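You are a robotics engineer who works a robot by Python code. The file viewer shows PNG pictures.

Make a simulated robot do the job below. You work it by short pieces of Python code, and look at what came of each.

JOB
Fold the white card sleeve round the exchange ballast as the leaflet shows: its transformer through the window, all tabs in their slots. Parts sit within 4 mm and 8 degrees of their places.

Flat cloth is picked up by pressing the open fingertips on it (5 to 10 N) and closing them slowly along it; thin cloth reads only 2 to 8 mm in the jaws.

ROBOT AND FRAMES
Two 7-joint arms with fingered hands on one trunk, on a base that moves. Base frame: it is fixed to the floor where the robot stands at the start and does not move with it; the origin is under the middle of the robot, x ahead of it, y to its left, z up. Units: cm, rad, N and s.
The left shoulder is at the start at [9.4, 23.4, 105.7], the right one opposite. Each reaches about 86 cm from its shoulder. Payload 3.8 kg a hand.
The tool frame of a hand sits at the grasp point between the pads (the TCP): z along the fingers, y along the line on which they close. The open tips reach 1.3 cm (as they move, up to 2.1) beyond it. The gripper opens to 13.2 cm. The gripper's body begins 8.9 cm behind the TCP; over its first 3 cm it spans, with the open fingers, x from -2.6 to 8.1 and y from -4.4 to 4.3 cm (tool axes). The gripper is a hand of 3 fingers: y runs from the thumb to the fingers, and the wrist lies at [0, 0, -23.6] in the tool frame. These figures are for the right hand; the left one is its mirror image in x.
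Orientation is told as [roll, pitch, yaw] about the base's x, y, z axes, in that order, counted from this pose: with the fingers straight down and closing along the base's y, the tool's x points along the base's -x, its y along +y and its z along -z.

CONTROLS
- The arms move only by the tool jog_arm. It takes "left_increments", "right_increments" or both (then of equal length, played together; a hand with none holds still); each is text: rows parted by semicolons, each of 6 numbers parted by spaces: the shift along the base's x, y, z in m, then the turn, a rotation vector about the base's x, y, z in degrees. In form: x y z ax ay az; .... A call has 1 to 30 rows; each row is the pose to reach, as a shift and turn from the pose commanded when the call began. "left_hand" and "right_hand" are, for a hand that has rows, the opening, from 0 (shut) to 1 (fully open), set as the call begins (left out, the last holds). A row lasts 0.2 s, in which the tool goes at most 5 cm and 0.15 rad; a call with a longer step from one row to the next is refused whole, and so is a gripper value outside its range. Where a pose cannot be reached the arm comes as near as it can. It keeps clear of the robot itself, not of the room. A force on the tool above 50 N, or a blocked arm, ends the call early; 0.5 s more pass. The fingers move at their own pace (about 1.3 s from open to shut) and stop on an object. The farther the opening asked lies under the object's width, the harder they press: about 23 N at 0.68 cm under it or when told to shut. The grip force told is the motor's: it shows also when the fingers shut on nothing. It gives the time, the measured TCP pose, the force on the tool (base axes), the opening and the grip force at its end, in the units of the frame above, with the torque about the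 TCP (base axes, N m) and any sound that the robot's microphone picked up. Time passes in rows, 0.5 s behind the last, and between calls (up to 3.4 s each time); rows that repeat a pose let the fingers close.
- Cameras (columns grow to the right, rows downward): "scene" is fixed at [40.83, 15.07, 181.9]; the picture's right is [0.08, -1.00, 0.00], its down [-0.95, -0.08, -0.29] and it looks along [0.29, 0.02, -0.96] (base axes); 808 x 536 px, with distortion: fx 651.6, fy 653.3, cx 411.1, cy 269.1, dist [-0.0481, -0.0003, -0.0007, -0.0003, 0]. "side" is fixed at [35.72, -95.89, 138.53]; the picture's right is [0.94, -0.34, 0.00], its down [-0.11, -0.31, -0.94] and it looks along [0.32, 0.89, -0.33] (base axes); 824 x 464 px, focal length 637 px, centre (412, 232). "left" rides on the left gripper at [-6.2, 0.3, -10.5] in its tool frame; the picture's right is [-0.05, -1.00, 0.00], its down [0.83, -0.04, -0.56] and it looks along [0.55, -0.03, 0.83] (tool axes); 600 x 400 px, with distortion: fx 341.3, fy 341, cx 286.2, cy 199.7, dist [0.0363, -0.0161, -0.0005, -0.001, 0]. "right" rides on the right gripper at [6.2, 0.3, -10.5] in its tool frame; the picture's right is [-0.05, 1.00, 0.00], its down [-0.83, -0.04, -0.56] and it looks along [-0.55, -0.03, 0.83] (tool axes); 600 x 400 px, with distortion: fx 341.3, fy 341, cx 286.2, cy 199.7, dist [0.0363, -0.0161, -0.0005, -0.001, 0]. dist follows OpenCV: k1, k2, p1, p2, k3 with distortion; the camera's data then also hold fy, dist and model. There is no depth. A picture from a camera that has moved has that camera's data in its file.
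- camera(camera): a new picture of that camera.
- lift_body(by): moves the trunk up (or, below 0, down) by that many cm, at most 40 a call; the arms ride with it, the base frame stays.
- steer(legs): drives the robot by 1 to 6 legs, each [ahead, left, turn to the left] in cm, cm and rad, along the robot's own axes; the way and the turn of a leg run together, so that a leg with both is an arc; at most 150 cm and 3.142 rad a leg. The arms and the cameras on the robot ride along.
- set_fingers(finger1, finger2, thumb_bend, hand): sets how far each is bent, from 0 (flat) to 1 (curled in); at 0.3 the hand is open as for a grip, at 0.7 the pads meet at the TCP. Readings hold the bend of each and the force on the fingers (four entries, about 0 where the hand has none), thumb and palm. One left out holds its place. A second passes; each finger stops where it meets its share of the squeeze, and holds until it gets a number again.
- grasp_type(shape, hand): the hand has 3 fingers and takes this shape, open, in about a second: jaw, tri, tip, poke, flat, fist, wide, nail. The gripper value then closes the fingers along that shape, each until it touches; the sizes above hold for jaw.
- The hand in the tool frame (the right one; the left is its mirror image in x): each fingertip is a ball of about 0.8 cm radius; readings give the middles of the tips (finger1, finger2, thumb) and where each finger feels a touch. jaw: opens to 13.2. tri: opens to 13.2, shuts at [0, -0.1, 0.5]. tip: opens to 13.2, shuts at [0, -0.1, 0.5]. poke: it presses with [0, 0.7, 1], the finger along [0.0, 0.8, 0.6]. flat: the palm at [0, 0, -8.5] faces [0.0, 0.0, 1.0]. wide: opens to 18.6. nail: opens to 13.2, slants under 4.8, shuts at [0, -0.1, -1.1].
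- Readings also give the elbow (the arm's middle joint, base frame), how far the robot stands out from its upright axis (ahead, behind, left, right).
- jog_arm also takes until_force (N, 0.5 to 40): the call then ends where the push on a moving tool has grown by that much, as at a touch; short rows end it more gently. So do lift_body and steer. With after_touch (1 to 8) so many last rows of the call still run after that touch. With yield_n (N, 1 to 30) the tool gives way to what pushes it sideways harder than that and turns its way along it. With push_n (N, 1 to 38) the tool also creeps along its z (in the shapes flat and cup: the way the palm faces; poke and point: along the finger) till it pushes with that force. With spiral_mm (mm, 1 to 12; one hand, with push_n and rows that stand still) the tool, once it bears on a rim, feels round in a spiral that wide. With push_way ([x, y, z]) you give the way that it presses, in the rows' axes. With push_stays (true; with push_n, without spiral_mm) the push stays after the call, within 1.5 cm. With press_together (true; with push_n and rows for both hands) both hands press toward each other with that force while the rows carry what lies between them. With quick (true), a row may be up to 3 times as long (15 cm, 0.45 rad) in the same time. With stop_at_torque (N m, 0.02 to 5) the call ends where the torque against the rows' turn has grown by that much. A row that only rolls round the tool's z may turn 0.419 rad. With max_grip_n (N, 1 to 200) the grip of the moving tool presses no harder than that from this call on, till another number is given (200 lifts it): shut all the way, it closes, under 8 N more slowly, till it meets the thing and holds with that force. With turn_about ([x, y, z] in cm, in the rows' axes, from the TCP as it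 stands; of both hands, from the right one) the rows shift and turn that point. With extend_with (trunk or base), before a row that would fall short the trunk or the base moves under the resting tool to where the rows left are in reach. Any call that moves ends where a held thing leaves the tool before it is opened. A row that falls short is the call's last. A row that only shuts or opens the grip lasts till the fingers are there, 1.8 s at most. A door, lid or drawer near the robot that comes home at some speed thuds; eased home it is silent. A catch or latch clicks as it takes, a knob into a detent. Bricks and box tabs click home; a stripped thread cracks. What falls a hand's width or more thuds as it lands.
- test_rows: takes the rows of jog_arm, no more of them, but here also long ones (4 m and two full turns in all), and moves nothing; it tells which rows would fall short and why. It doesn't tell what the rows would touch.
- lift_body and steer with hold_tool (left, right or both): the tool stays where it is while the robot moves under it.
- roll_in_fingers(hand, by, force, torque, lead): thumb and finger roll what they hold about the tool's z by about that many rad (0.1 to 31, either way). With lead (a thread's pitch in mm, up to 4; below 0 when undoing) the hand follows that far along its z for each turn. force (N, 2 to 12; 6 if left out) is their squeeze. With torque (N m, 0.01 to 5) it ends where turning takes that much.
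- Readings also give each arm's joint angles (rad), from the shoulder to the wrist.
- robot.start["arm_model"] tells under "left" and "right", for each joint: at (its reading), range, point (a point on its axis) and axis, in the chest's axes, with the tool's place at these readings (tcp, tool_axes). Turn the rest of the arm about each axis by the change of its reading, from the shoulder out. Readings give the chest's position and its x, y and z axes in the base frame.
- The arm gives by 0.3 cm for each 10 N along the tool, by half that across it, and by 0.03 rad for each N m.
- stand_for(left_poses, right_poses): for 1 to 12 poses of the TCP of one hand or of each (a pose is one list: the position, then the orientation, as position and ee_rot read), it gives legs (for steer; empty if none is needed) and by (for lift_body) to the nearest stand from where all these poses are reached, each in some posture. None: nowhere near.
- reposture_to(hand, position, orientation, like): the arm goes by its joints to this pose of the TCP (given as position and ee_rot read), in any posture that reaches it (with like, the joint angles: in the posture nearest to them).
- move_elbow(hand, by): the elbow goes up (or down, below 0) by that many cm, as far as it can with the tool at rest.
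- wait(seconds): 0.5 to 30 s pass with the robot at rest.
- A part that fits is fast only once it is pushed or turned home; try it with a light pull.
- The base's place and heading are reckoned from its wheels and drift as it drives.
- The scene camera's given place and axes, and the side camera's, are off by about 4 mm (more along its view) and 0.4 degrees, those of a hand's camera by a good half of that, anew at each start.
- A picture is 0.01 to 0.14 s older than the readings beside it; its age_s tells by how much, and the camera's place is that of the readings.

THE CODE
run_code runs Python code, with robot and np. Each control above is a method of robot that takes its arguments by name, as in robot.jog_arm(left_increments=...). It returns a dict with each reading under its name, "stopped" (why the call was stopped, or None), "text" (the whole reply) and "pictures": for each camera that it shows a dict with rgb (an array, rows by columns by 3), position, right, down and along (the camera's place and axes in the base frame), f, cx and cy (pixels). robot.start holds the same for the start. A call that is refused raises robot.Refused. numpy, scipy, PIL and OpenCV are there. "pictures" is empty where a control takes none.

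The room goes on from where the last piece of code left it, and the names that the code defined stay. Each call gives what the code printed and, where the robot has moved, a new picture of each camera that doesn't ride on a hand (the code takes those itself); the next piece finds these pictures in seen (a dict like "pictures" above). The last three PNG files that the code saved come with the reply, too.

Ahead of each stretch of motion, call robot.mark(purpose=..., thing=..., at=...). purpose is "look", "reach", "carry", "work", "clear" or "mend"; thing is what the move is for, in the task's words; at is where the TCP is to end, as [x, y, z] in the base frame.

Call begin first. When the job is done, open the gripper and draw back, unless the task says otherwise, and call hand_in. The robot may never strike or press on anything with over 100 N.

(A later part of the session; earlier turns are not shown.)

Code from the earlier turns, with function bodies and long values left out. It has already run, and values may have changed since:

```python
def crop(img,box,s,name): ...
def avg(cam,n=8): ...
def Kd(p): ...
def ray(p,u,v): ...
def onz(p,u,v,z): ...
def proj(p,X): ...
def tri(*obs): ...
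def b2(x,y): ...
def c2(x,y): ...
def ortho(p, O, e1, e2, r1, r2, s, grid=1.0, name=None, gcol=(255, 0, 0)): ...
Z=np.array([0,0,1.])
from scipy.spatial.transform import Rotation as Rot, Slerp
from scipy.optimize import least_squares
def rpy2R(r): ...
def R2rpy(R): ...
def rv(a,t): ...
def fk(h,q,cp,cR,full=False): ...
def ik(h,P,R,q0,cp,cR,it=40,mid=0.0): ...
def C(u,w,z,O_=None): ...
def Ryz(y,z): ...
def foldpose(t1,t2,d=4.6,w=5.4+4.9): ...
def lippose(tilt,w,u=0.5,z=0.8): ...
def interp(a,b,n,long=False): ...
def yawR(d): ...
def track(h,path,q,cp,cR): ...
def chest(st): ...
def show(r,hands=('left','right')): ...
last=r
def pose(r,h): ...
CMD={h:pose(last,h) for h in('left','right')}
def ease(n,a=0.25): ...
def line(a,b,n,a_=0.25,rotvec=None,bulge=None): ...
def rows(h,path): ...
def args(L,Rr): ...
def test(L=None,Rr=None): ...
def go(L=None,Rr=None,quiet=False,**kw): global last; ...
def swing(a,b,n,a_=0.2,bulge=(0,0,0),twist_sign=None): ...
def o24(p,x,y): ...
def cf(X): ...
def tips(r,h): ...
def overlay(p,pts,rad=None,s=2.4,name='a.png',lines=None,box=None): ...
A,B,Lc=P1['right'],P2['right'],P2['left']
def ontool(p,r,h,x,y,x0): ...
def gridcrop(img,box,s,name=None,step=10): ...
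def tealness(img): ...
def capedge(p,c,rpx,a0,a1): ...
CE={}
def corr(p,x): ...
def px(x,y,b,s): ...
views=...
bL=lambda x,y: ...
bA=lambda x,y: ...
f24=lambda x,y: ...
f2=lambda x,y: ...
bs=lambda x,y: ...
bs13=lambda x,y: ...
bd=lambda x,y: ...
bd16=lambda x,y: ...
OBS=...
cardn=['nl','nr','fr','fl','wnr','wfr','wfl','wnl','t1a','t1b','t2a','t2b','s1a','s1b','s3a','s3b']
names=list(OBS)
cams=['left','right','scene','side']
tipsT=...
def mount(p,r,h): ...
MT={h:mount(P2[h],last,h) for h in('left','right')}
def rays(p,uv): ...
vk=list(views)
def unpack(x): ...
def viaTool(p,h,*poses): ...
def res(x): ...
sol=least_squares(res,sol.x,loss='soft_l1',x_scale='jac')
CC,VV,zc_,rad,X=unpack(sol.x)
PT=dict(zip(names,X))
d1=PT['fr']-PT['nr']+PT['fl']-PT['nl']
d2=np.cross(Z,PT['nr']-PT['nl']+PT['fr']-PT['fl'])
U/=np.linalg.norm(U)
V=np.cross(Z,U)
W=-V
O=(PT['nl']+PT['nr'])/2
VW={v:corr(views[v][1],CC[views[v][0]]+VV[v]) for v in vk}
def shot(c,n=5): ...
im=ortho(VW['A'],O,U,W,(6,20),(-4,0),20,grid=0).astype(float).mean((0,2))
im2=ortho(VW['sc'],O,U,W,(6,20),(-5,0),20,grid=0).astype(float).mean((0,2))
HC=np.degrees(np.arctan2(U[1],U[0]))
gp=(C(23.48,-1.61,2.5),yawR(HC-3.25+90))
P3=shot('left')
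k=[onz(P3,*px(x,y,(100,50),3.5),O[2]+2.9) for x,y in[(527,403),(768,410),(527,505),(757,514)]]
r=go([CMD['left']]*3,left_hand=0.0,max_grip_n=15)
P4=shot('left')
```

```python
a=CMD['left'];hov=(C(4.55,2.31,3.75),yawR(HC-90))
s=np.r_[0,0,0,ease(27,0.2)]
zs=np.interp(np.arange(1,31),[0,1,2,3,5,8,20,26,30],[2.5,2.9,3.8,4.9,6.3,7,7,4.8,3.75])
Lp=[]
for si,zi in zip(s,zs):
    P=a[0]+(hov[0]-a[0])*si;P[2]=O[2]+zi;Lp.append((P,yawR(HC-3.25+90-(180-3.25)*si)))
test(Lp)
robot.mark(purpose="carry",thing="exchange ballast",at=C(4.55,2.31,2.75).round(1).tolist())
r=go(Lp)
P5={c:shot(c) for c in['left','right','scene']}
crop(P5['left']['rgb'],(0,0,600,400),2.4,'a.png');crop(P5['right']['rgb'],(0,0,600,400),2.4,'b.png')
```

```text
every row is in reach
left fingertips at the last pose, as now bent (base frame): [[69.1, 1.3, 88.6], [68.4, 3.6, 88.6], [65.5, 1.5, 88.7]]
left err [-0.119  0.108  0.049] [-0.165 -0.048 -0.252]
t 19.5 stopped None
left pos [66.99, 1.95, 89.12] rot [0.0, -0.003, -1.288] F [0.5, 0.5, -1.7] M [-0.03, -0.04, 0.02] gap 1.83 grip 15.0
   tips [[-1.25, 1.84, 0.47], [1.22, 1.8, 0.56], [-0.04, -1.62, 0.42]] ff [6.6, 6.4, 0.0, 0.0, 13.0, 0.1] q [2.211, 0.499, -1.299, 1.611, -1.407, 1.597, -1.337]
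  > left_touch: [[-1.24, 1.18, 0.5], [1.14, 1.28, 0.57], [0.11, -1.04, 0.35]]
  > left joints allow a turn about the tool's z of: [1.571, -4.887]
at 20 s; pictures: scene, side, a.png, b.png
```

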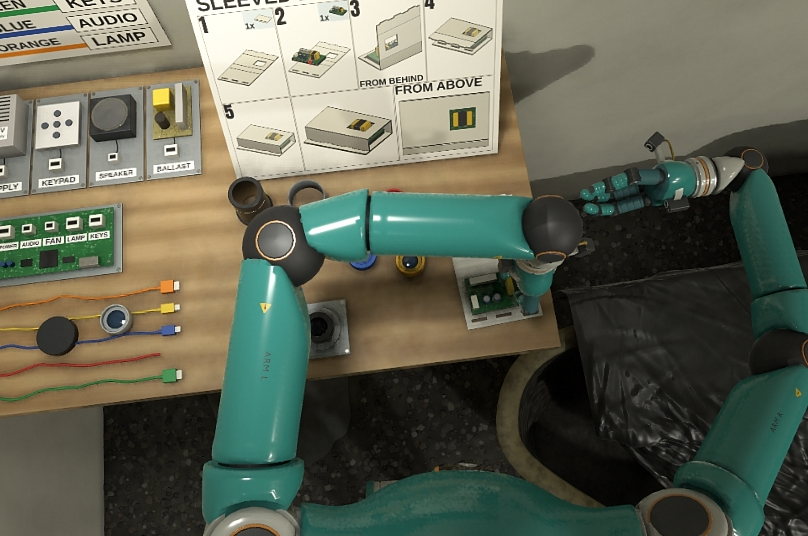

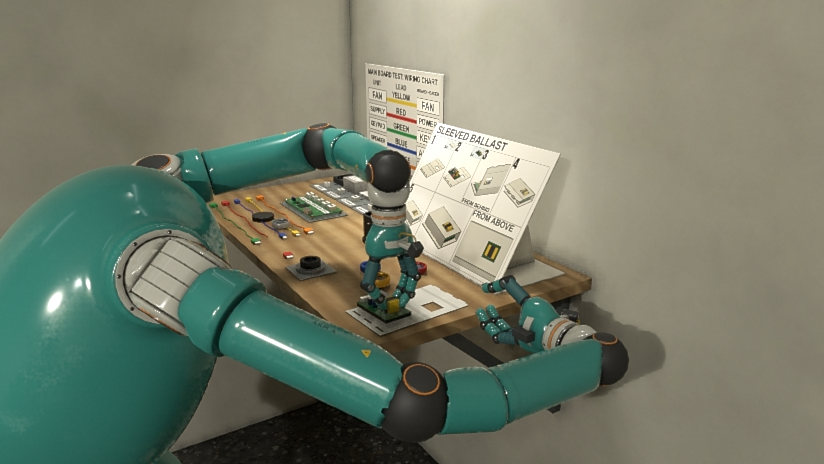

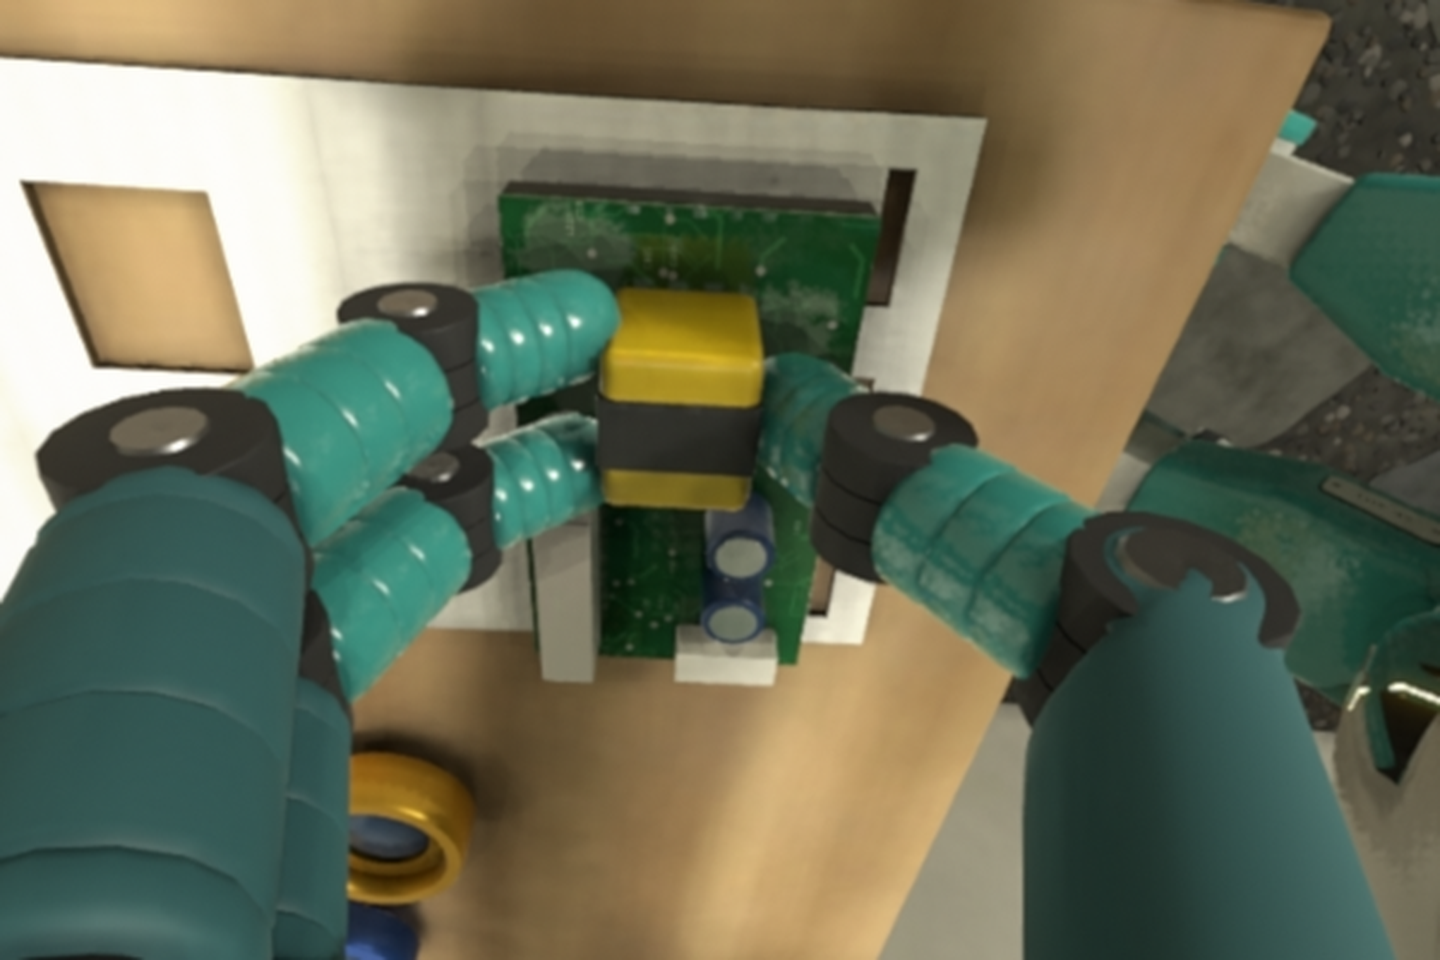

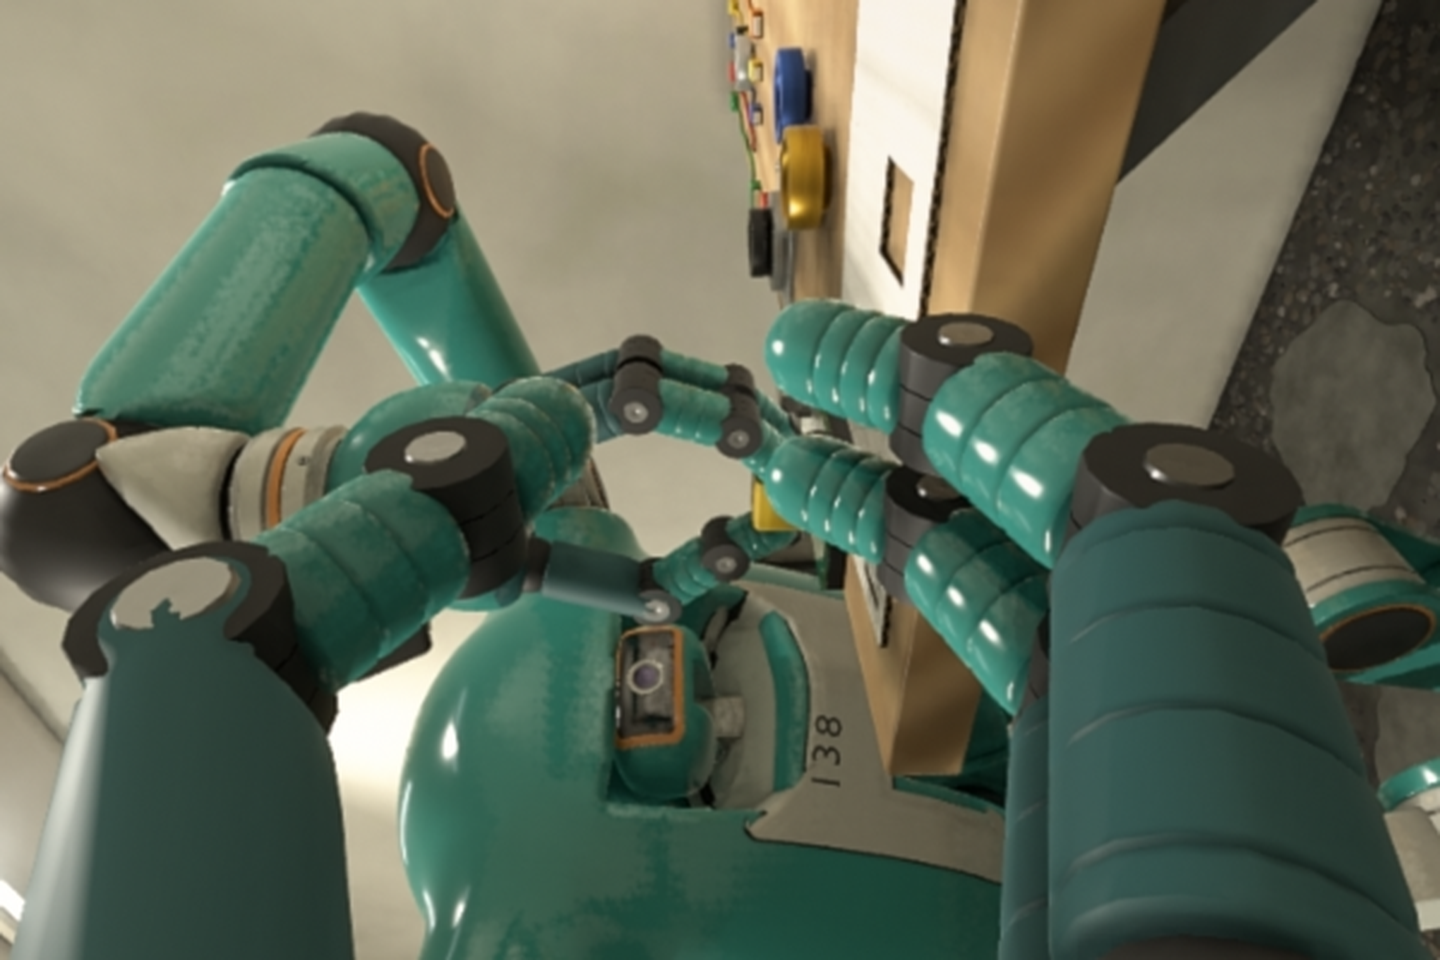

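```python
p=P5['left']
cardpts={'nr':((987,119),(0,5.8)),'nl':((862,645),(0,-5.8)),'wfr':((21,180),(15.6,3.98)),'wnr':((207,191),(12.6,3.98)),'wnl':((253,371),(12.6,0.63)),'wfl':((93,367),(15.6,0.63)),'s3a':((917,169),(0.95,4.98)),'s3c':((889,305),(0.95,2.6))}
def fitcam(p,uv,XX,sp=0.1,sr=0.003):
    f=lambda x:np.r_[((proj(corr(p,x),XX)-np.array(uv))/0.5).ravel(),x[:3]/sp,x[3:]/sr]
    s=least_squares(f,np.zeros(6),loss='soft_l1');return corr(p,s.x),s
for n,(uv,t) in cardpts.items(): print(n,cf(onz(p,*f24(*uv),O[2])),t)
pf,s=fitcam(p,[f24(*v[0]) for v in cardpts.values()],np.array([C(*v[1],0) for v in cardpts.values()]),0.3,0.006)
print(s.x[:3],np.degrees(s.x[3:]),cf(pf['position'])-cf(p['position']),s.fun[:16].round(1))
dz=1.25+(cf(pf['position'])-cf(p['position']))[2]
b=[cf(onz(pf,*f24(x,y),O[2]+0.48+dz)) for x,y in[(499,195),(879,215),(797,665)]];print(b,(b[0]+b[2])/2)
k=[cf(onz(pf,*f24(x,y),O[2]+2.9+dz)) for x,y in[(597,398),(762,407),(598,468),(753,476)]];print(k,np.mean(k,0))
```

```text
nr [-0.113  5.715  0.   ] (0, 5.8)
nl [-0.042 -5.906  0.   ] (0, -5.8)
wfr [15.4    4.044  0.   ] (15.6, 3.98)
wnr [12.466  4.026  0.   ] (12.6, 3.98)
wnl [12.555  0.746  0.   ] (12.6, 0.63)
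wfl [15.457  0.686  0.   ] (15.6, 0.63)
s3a [0.835 4.926 0.   ] (0.95, 4.98)
s3c [0.86  2.591 0.   ] (0.95, 2.6)
[-0.04   0.029 -0.032] [ 0.181 -0.082 -0.512] [ 0.04  -0.008  0.043] [ 0.2 -1.2  0.2 -0.4 -1.3 -0.2  0.7  0.2  4.   2.5 -0.2 -1.2 -0.5  0.1 -0.3  2.1]
[array([7.426, 4.692, 1.773]), array([1.845, 4.701, 1.773]), array([ 1.876, -4.732,  1.773])] [ 4.651 -0.02   1.773]
[array([5.793, 2.734, 4.193]), array([3.543, 2.717, 4.193]), array([5.792, 1.6  , 4.193]), array([3.558, 1.584, 4.193])] [4.671 2.159 4.193]
at 20 s; pictures: none, as the robot has not moved
```

```python
g=lambda x,y:px(x,y,(100,50),3.5)
O3={'pnl':g(376,112),'pfl':g(931,141),'pfr':g(812,803),'c1':g(731,638),'c2':g(720,736),'knl':g(527,403),'kfl':g(768,410),'knr':g(527,505),'kfr':g(757,514),'h1':g(427,589),'h2':g(512,591),'h3':g(515,829),'w1':g(781,831),'w2':g(636,827),'d1':g(494,330),'d2':g(513,195)}
ex={'e1':(bL(472,169),g(627,144)),'e2':(bL(633,263),g(758,218)),'e3':(bL(764,368),g(861,298))}
P3f,s=fitcam(P3,list(O3.values()),np.array([PT[n] for n in O3]));print(s.x[:3],np.degrees(s.x[3:]))
BM={}
for n in O3:
    BM[n],e=tri((P3f,*O3[n]),*[(VW[v],*uv) for v,uv in OBS[n].items() if v in'AL']);print(n,cf(BM[n]))
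for n,(a_,b_) in ex.items(): BM[n]=tri((VW['L'],*a_),(P3f,*b_))[0];print(n,cf(BM[n]))
kc=np.mean([BM[n] for n in('knl','kfl','knr','kfr')],0)
ub=rv(Z,np.radians(-3.25))@U;wb=np.cross(ub,Z)
BL={n:np.array([-(x-kc)@ub,-(x-kc)@wb,x[2]-O[2]+0.25]) for n,x in BM.items()}
for n in BL: print(n,BL[n])
def fitballast(p,ob,x0,wts=(1,1,1,.2,.1,.1)):
    M=np.array([BL[n] for n in ob]);uv=np.array(list(ob.values()));B_=np.column_stack([U,W,Z])
    def model(x):
        L=M.copy();c=np.array([0,0,2.3]);Lw=(L-c)@B_.T@Rot.from_rotvec(x[3]*Z+x[4]*U+x[5]*W).as_matrix().T+B_@c;return O+B_@x[:3]+Lw
    s=least_squares(lambda x:np.r_[((proj(p,model(x))-uv)/0.5).ravel(),(x-x0)/np.array(wts)],x0,loss='soft_l1');return s
ob={'pnl':f24(499,195),'pfl':f24(879,215),'pfr':f24(797,665),'c1':f24(740,556),'c2':f24(732,622),'knl':f24(597,398),'kfl':f24(762,407),'knr':f24(598,468),'kfr':f24(753,476),'h3':f24(594,683),'w1':f24(774,686),'w2':f24(675,683),'d2':f24(591,253),'e1':f24(670,218),'e2':f24(761,271),'e3':f24(832,325)}
s=fitballast(pf,ob,np.array([4.57,2.31,1.0,0,0,0]));print(s.x[:3],np.degrees(s.x[3:]),s.fun.round(1))
```

```text
[-0.002  0.023 -0.009] [ 0.018  0.094 -0.03 ]
pnl [20.815 -4.263  0.439]
pfl [26.391 -3.938  0.595]
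pfr [25.788  5.586  0.613]
c1 [24.457  1.562  1.719]
c2 [24.356  3.17   1.714]
knl [22.387 -2.202  2.847]
kfl [24.655 -2.108  2.896]
knr [22.32  -1.117  2.882]
kfr [24.574 -1.004  2.928]
h1 [20.911  0.748  1.732]
h2 [21.919  0.786  1.791]
h3 [21.67   4.756  1.807]
w1 [25.275  5.341  1.357]
w2 [23.238  5.163  1.393]
d1 [21.807 -1.903  0.523]
d2 [22.141 -3.413  0.548]
e1 [23.327 -3.908  0.455]
e2 [24.69  -3.132  0.491]
e3 [25.851 -2.226  0.511]
pnl [2.816 2.5   0.689]
pfl [-2.77   2.492  0.845]
pfr [-2.709 -7.051  0.863]
c1 [-1.151 -3.11   1.969]
c2 [-1.142 -4.72   1.964]
knl [1.129 0.531 3.097]
kfl [-1.14   0.566  3.146]
knr [ 1.134 -0.556  3.132]
kfr [-1.122 -0.541  3.178]
h1 [ 2.435 -2.498  1.982]
h2 [ 1.427 -2.478  2.041]
h3 [ 1.451 -6.456  2.057]
w1 [-2.182 -6.836  1.607]
w2 [-0.138 -6.774  1.643]
d1 [1.691 0.2   0.773]
d2 [1.443 1.726 0.798]
e1 [0.287 2.288 0.705]
e2 [-1.118  1.591  0.741]
e3 [-2.329  0.752  0.761]
[4.656 2.168 1.021] [ 0.416 -1.551 -1.096] [-1.4 -0.8  0.6  2.5 -0.2  1.7 -0.3  0.1  0.2  0.1 -0.1  1.   0.5  0.2 -0.1 -1.6  0.9 -0.9 -0.  -0.5  1.   0.4  0.1 -1.8  0.7  0.6 -0.3  0.4 -0.9 -1.  -0.7
  0.1  0.1 -0.1  0.   0.  -0.3 -0.2]
at 20 s; pictures: none, as the robot has not moved
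```

```python
a=CMD['left'];t=(C(4.46,2.42,2.70),yawR(HC-90-0.3))
Lp=[(C(4.48,2.40,3.4),t[1]),(C(4.46,2.42,3.1),t[1]),(C(4.46,2.42,2.9),t[1]),(C(4.46,2.42,2.78),t[1]),t,t]
r=go(Lp,until_force=5)
p=shot('left');P6=p;crop(p['rgb'],(0,0,600,400),2.4,'a.png')
```

```text
left err [0.076 0.109 0.049] [-0.094 -0.087  0.219]
t 20.9 stopped None
left pos [67.13, 1.82, 88.07] rot [0.001, -0.002, -1.285] F [-1.3, -0.3, -0.6] M [0.02, -0.02, 0.02] gap 1.83 grip 14.6
   tips [[-1.19, 1.7, 0.49], [1.17, 1.68, 0.5], [-0.04, -1.62, 0.42]] ff [6.4, 6.6, 0.0, 0.1, 13.5, 0.0] q [2.197, 0.492, -1.311, 1.614, -1.422, 1.583, -1.333]
  > left_touch: [[-1.17, 1.22, 0.53], [1.14, 1.23, 0.54], [-0.04, -1.01, 0.42]]
  > left joints allow a turn about the tool's z of: [1.571, -4.887]
at 21 s; pictures: scene, side, a.png
```

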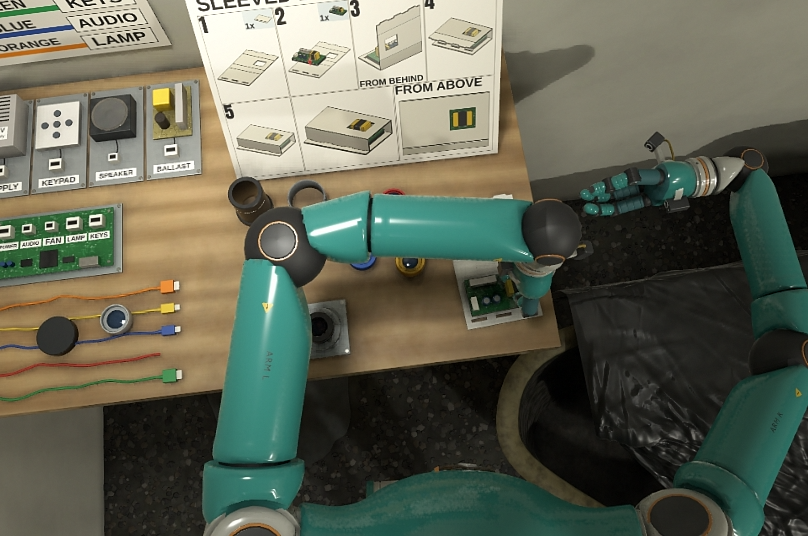

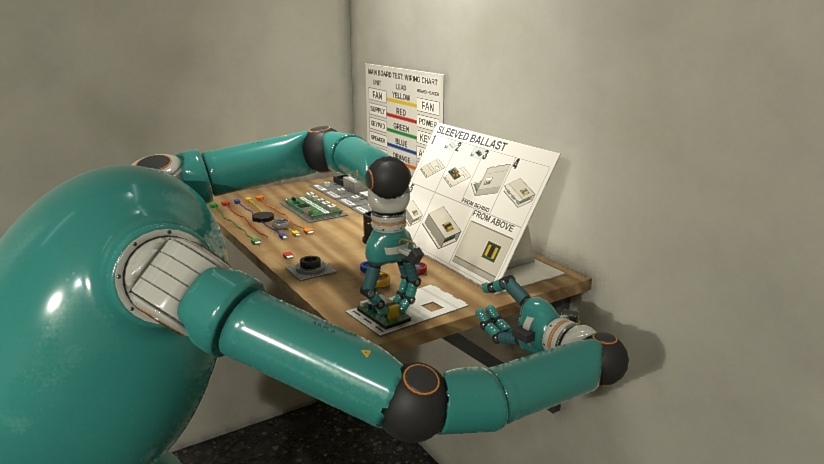

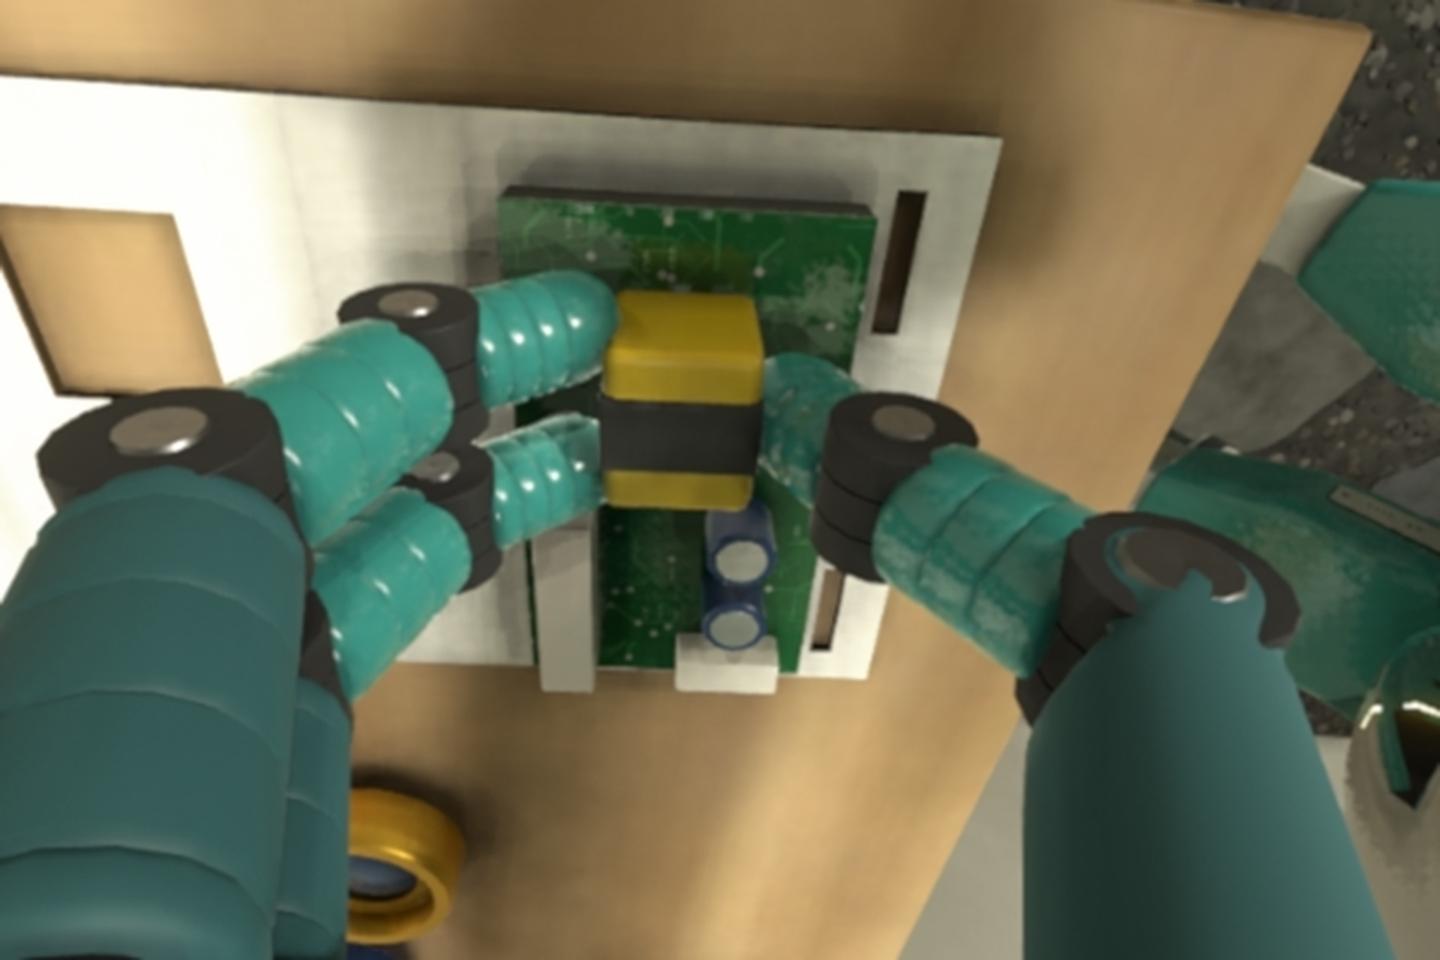

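```python
cpts=[((1002,139),(0,5.8)),((866,680),(0,-5.8)),((173,214),(12.6,3.98)),((56,393),(15.6,0.63)),((928,192),(0.96,4.98)),((898,191),(1.41,4.98)),((897,335),(0.96,2.6)),((871,333),(1.41,2.6)),((830,651),(0.96,-4.98)),((810,650),(1.41,-4.98))]
pf,s=fitcam(P6,[f24(*v[0]) for v in cpts],np.array([C(*v[1],0) for v in cpts]),0.15,0.005);print(s.x[:3],np.degrees(s.x[3:]),s.fun.round(1))
ob={'pnl':f24(498,198),'pfl':f24(876,218),'pfr':f24(797,673),'c1':f24(741,562),'c2':f24(733,628),'knl':f24(599,398),'kfl':f24(763,406),'knr':f24(599,468),'kfr':f24(755,476),'h3':f24(593,693),'w1':f24(776,694),'w2':f24(676,691),'d2':f24(590,256),'e1':f24(668,220),'e2':f24(759,272),'e3':f24(830,326)}
s=fitballast(pf,ob,np.array([4.57,2.31,0,0,0,0]),(1,1,.1,.2,.05,.05));print(s.x[:3],np.degrees(s.x[3:]),s.fun.round(1))
print([cf(onz(pf,*f24(x,y),O[2])) for x,y in[(510,186),(868,205)]])
```

```text
[-0.057  0.025 -0.021] [-0.045  0.013 -0.667] [ 1.6 -0.8  0.3 -1.1  0.8 -0.4 -0.2  1.1 -0.6 -0.1  0.1 -0.5 -0.5  0.5 -0.7  1.1 -0.2  0.2 -0.3  0.3 -0.4  0.2 -0.1 -0.2  0.  -2.3]
[4.615 2.271 0.037] [ 0.667  0.301 -0.303] [-1.7 -0.3  0.9  0.5  0.3  1.7 -0.5 -1.4  0.1  0.1 -0.9  1.1  1.  -0.4 -0.1 -0.4  0.8 -1.2  0.3 -0.6  0.3  0.3 -0.6 -0.8  0.5  0.6  0.1  0.7 -0.6 -0.3 -0.4
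  0.6  0.  -0.   0.4  0.1  0.1 -0.1]
[array([7.373, 4.721, 0.   ]), array([1.833, 4.74 , 0.   ])]
at 21 s; pictures: none, as the robot has not moved
```

```python
def frame(O_,hd_):
    U_=np.array([np.cos(np.radians(hd_)),np.sin(np.radians(hd_)),0]);return O_,U_,np.cross(U_,Z)
def lip(F,tilt,u,w,z,yt=4.1):
    O_,U_,W_=F;t=np.radians(tilt);R=Ryz(np.cos(t)*U_+np.sin(t)*Z,np.sin(t)*U_-np.cos(t)*Z)
    return O_+u*U_+w*W_+z*Z-R@np.array([0,yt,0.5]),R
F0=frame(O.copy(),HC);F1=frame(O+4.05*W,HC-3.2)
a=CMD['left'];h1=lip(F0,12,0.42,-1.0,1.5)
from scipy.interpolate import PchipInterpolator
def via(poses,ks):
    n=ks[-1];t=np.array([-1]+list(ks)+[n+1],float);Ps=np.array([poses[0][0]]+[p[0] for p in poses]+[poses[-1][0]])
    vs=np.array([Rot.from_matrix(p[1]@poses[0][1].T).as_rotvec() for p in [poses[0]]+list(poses)+[poses[-1]]])
    f=PchipInterpolator(t,np.c_[Ps,vs]);return [(x[:3],Rot.from_rotvec(x[3:]).as_matrix()@poses[0][1]) for x in f(np.arange(1,n+1))]
m1=(a[0]+0.1*Z,a[1]);m2=(C(4.0,1.9,5.2),a[1]);m3=lip(F0,9,1.6,-0.6,4.0)
Lp=via([a,m1,m2,m3,h1],[0,3,7,13,17])
test(Lp+[lip(F0,12,0.42,-1.0,0.8),lip(F1,12,0.42,-1.0,0.8)])
H1,L1,L2=7.95,2.77,6.76
def fold(F,t1,t2,d=4.6,w=5.2):
    O_,U_,W_=F;t1=np.radians(t1);t2=np.radians(t2);a=t1+t2
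    u=H1+L1*np.cos(t1)+d*np.cos(a);z=-0.125+L1*np.sin(t1)+d*np.sin(a);n=-np.sin(a)*U_+np.cos(a)*Z
    R=Ryz(-n,-W_);return O_+u*U_+w*W_+z*Z-R@np.array([0,-0.03,0.45]),R
test(None,line(CMD['right'],fold(F1,0,0),4)+[fold(F1,t,0) for t in range(10,91,10)]+[fold(F1,90,t) for t in range(10,91,10)])
print('open finger dip,pip',ontool(A,{'right_position':[65.77,-4.56,104.89],'right_ee_rot':[-0.001,0.001,0.081]},'right',1272,343,2.1),ontool(A,{'right_position':[65.77,-4.56,104.89],'right_ee_rot':[-0.001,0.001,0.081]},'right',1360,497,2.25))
```

```text
every row is in reach
left fingertips at the last pose, as now bent (base frame): [[61.4, -1.7, 85.6], [60.8, 0.7, 85.6], [57.9, -1.2, 85.0]]
every row is in reach
right fingertips at the last pose, as now bent (base frame): [[66.3, -5.8, 90.1], [68.6, -5.2, 90.1], [67.5, -5.6, 85.8]]
open finger dip,pip [ 2.1    6.604 -1.688] [ 2.25   5.411 -4.867]
at 21 s; pictures: scene, side
```

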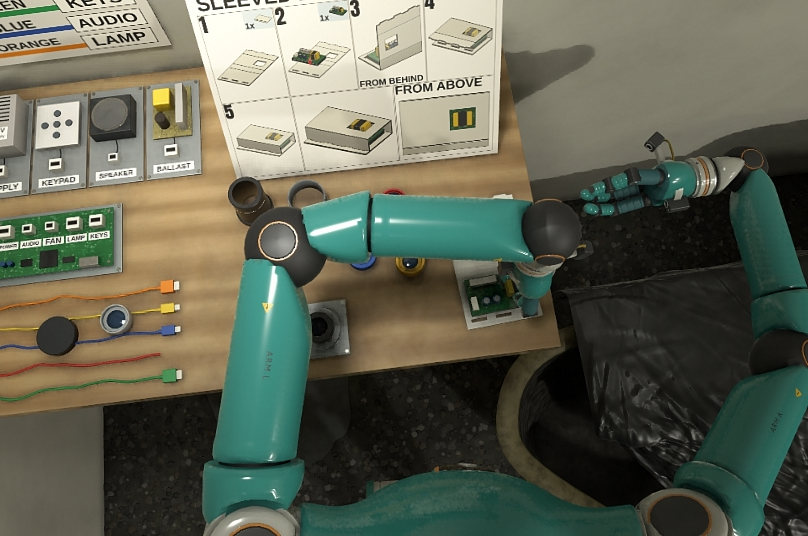

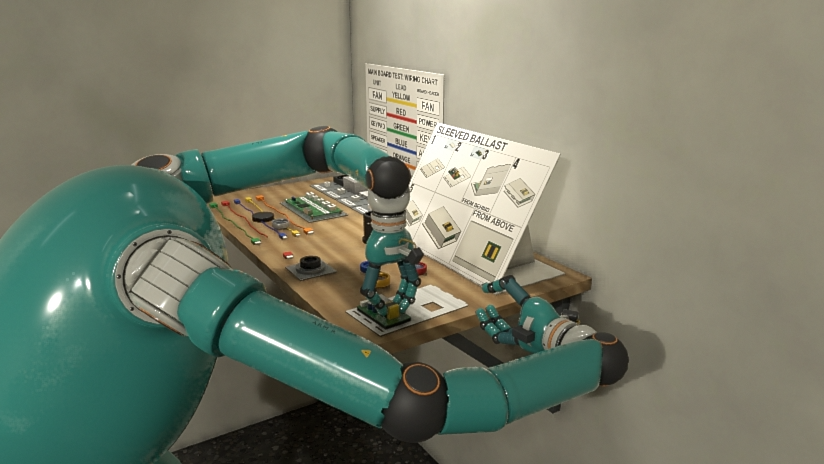

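```python
m2=(C(4.0,1.9,5.5),a[1]);m3=lip(F0,9,1.6,-0.6,4.3)
Lp=via([a,m1,m2,m3,h1],[0,3,7,13,18])
print(np.array([np.r_[cf(P+R@np.array([0,4.1,.5])),cf(P+R@np.array([0,-4.15,.4]))] for P,R in Lp]).round(1))
robot.mark(purpose="reach",thing="white card sleeve",at=h1[0].round(1).tolist())
r=go(Lp,left_hand=0.5)
print([cf(t) for t in tips(r,'left')])
P7={c:shot(c) for c in['left','right','scene']}
crop(P7['left']['rgb'],(0,0,600,400),2.4,'a.png')
```

```text
[[ 8.6  2.4  2.2  0.3  2.4  2.3]
 [ 8.6  2.4  2.2  0.3  2.4  2.3]
 [ 8.6  2.4  2.3  0.3  2.4  2.4]
 [ 8.5  2.4  2.8  0.3  2.3  2.9]
 [ 8.4  2.3  3.7  0.2  2.2  3.8]
 [ 8.3  2.1  4.6  0.   2.   4.7]
 [ 8.1  1.9  5.  -0.1  1.9  5.1]
 [ 7.5  1.6  5.  -0.7  1.6  5. ]
 [ 6.4  1.2  4.9 -1.8  1.2  4.8]
 [ 5.   0.6  4.9 -3.3  0.6  4.4]
 [ 3.5  0.1  4.7 -4.7  0.1  4. ]
 [ 2.3 -0.3  4.5 -5.9 -0.3  3.5]
 [ 1.6 -0.6  4.3 -6.6 -0.6  3.1]
 [ 1.2 -0.7  3.8 -6.9 -0.7  2.5]
 [ 0.9 -0.8  3.1 -7.2 -0.8  1.7]
 [ 0.7 -0.9  2.4 -7.5 -0.9  0.8]
 [ 0.5 -1.   1.7 -7.6 -1.   0.2]
 [ 0.4 -1.   1.5 -7.7 -1.  -0.1]]
left err [ 0.015 -0.001  0.092] [ 0.213  0.089 -0.023]
t 26.0 stopped None
left pos [58.28, 2.68, 86.55] rot [0.209, 0.004, -1.284] F [0.7, 0.4, 0.5] M [0.04, -0.02, 0.0] gap 6.54 grip 0.1
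   tips [[-1.17, 4.02, 0.5], [1.2, 4.11, 0.48], [-0.04, -4.17, 0.36]] ff [0.0, 0.0, 0.1, 0.0, 0.1, 0.1] q [2.283, 0.461, -1.382, 2.025, -1.55, 1.571, -0.88]
  > left joints allow a turn about the tool's z of: [2.094, -3.84]
[array([0.356, 0.178, 1.569]), array([ 0.441, -2.192,  1.617]), array([-7.685, -0.961,  0.011])]
at 26 s; pictures: scene, side, a.png
```

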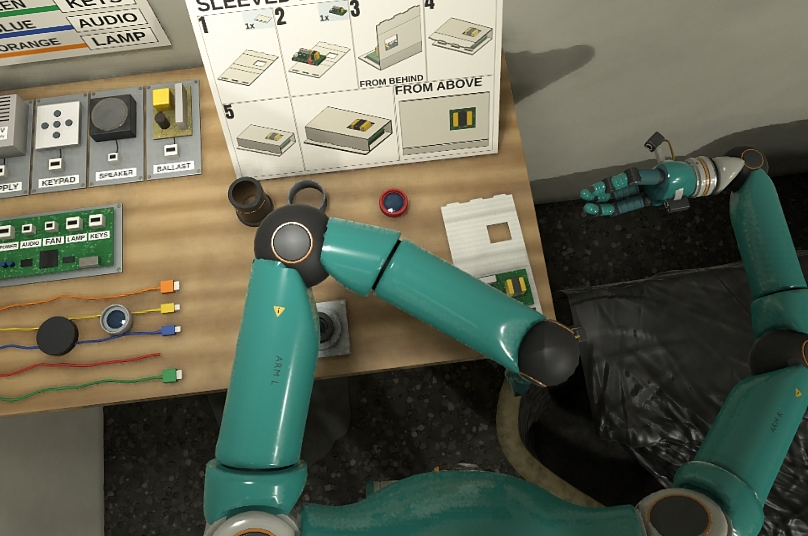

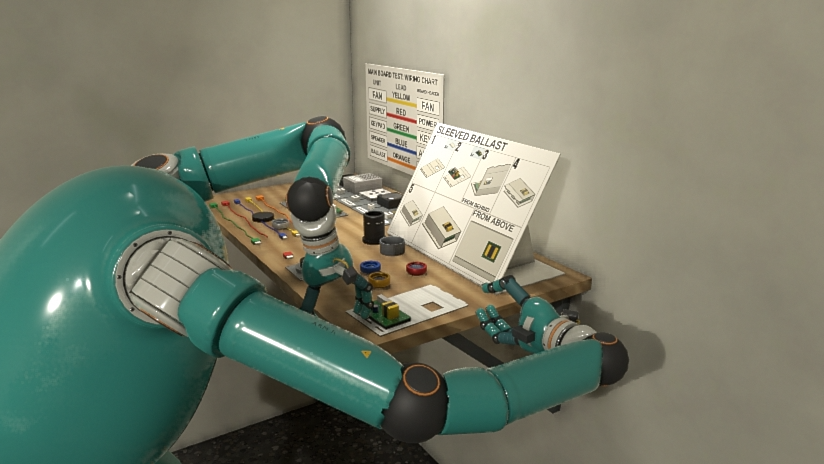

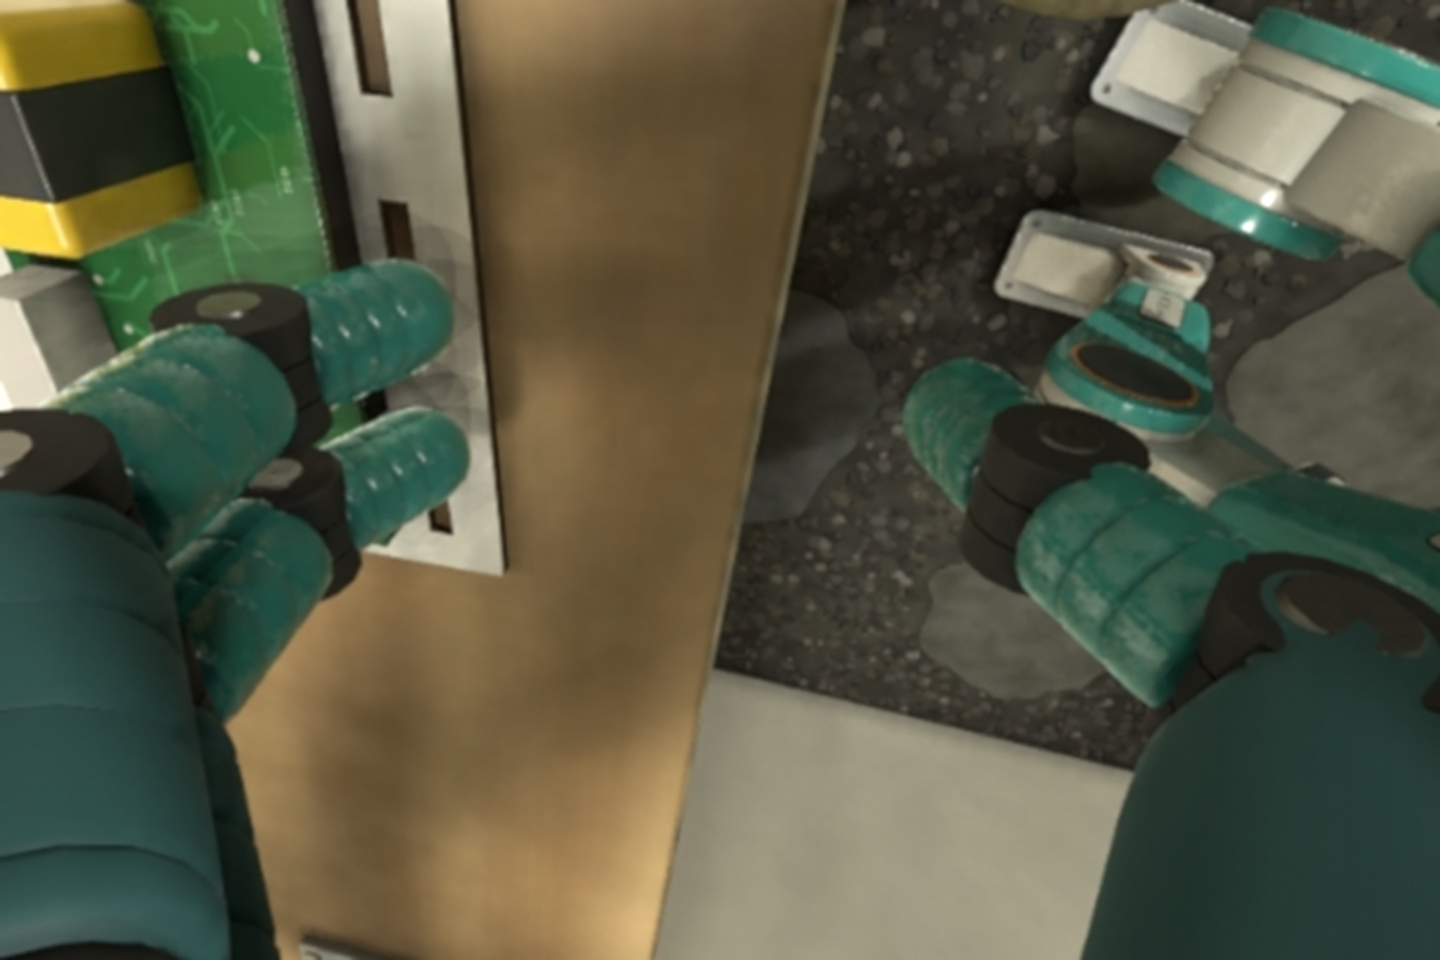

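```python
print([cf(onz(P7['left'],*f24(x,y),O[2])) for x,y in[(451,0),(503,575),(392,97),(360,94),(408,203),(381,200),(453,534)]])
robot.mark(purpose="work",thing="white card sleeve",at=lip(F1,12,0.42,-1.0,0.7)[0].round(1).tolist())
Lp=[lip(F0,12,0.45,-1.0,z) for z in (1.2,0.95,0.8,0.7,0.6,0.52,0.52,0.52)]
r=go(Lp,until_force=7)
print([cf(t) for t in tips(r,'left')])
```

```text
[array([-0.231,  3.843,  0.   ]), array([-0.083, -5.75 ,  0.   ]), array([0.782, 2.642, 0.   ]), array([1.252, 2.638, 0.   ]), array([0.78 , 1.228, 0.   ]), array([1.204, 1.225, 0.   ]), array([ 0.846, -4.935,  0.   ])]
left err [-0.014  0.151  0.402] [ 0.304 -0.422  0.033]
t 28.1 stopped stopped in row 8 (left hand): the force on the tool changed by as much as was asked; the commanded pose now lies on the row's line, as far along as the tool got
left pos [58.28, 2.84, 85.88] rot [0.218, 0.003, -1.283] F [-0.1, -0.3, 0.3] M [-0.01, -0.04, 0.04] gap 6.58 grip 0.1
   tips [[-1.17, 4.02, 0.5], [1.2, 4.11, 0.48], [-0.04, -4.17, 0.36]] ff [0.8, 0.0, 0.0, 0.0, 0.1, 0.0] q [2.276, 0.454, -1.396, 2.032, -1.573, 1.566, -0.864]
  > left_mean force: [-1.23, 0.9, 6.15]
  > left_touch: [[-1.2, 4.16, 1.38], -, -]
  > right_mean force: [-0.03, 0.57, 0.58]
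  > left joints allow a turn about the tool's z of: [2.094, -3.84]
  > stopped in row 8 (left hand): the force on the tool changed by as much as was asked; the commanded pose now lies on the row's line, as far along as the tool got
[array([0.399, 0.02 , 0.936]), array([ 0.481, -2.35 ,  0.982]), array([-7.628, -1.11 , -0.695])]
at 28 s; pictures: scene, side
```

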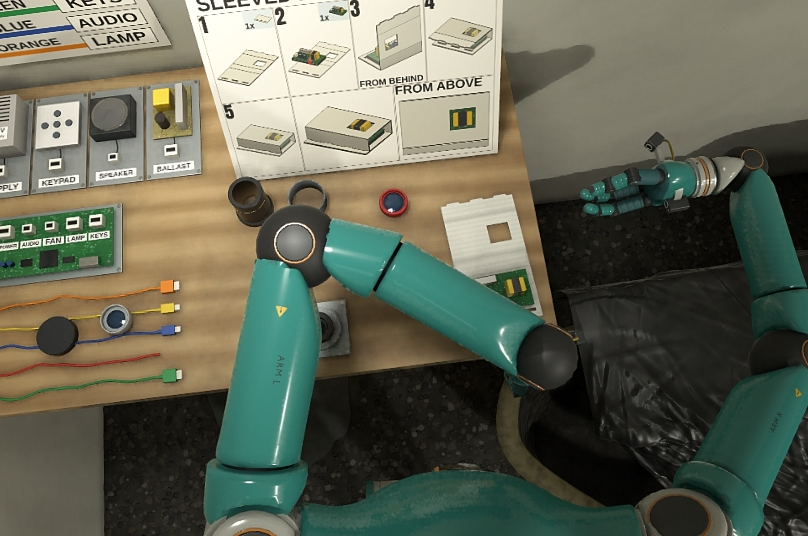

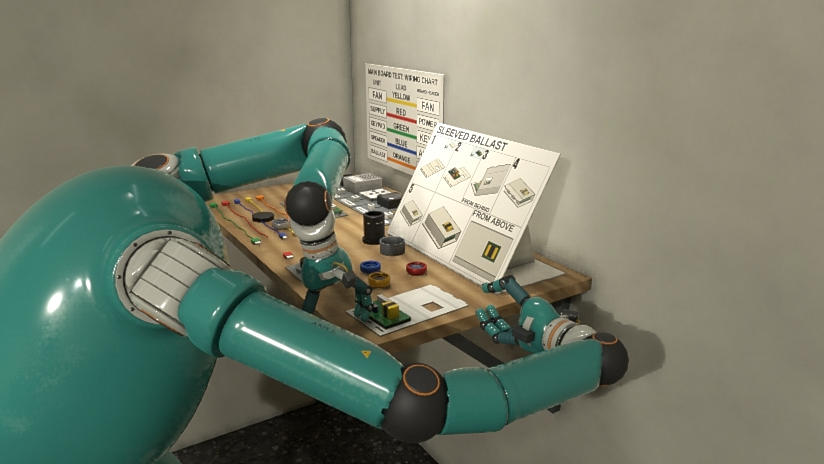

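```python
def Fs(s): return frame(O+4.05*s*W,HC-3.2*s)
CMD['left']=lip(F0,12,0.45,-1.0,0.9)
Lp=[lip(Fs(s),12,0.45,-1.0,0.9) for s in (0,0,0,0.03,0.08,0.15,0.22,0.28,0.3,0.3)]
r=go(Lp,push_n=8,push_way=[0,0,-1],push_stays=True)
print([cf(t) for t in tips(r,'left')])
P8={c:shot(c) for c in['left','right','scene']}
crop(P8['left']['rgb'],(0,0,600,400),2.4,'a.png')
ortho(P8['scene'],O,U,W,(-6,25),(-10,14),40,name='b.png')
```

```text
left err [-0.107  0.322 -0.138] [ 0.476 -1.268  0.42 ]
t 30.6 stopped None
left pos [58.53, 1.91, 85.72] rot [0.233, 0.002, -1.293] F [0.0, 3.0, 7.4] M [0.21, -0.31, 0.17] gap 6.63 grip 0.0
   tips [[-1.18, 4.22, 0.45], [1.22, 4.18, 0.51], [-0.04, -4.17, 0.36]] ff [1.2, 10.4, 0.0, 0.1, 0.1, 0.0] q [2.281, 0.422, -1.401, 1.997, -1.587, 1.567, -0.88]
  > left_still pressing with: 8
  > left_touch: [[-0.98, 4.25, 1.37], [1.6, 4.31, 1.35], -]
  > left joints allow a turn about the tool's z of: [2.094, -3.84]
[array([0.54 , 1.035, 0.933]), array([ 0.538, -1.365,  0.87 ]), array([-7.633, -0.186, -0.915])]
at 31 s; pictures: scene, side, a.png, b.png
```

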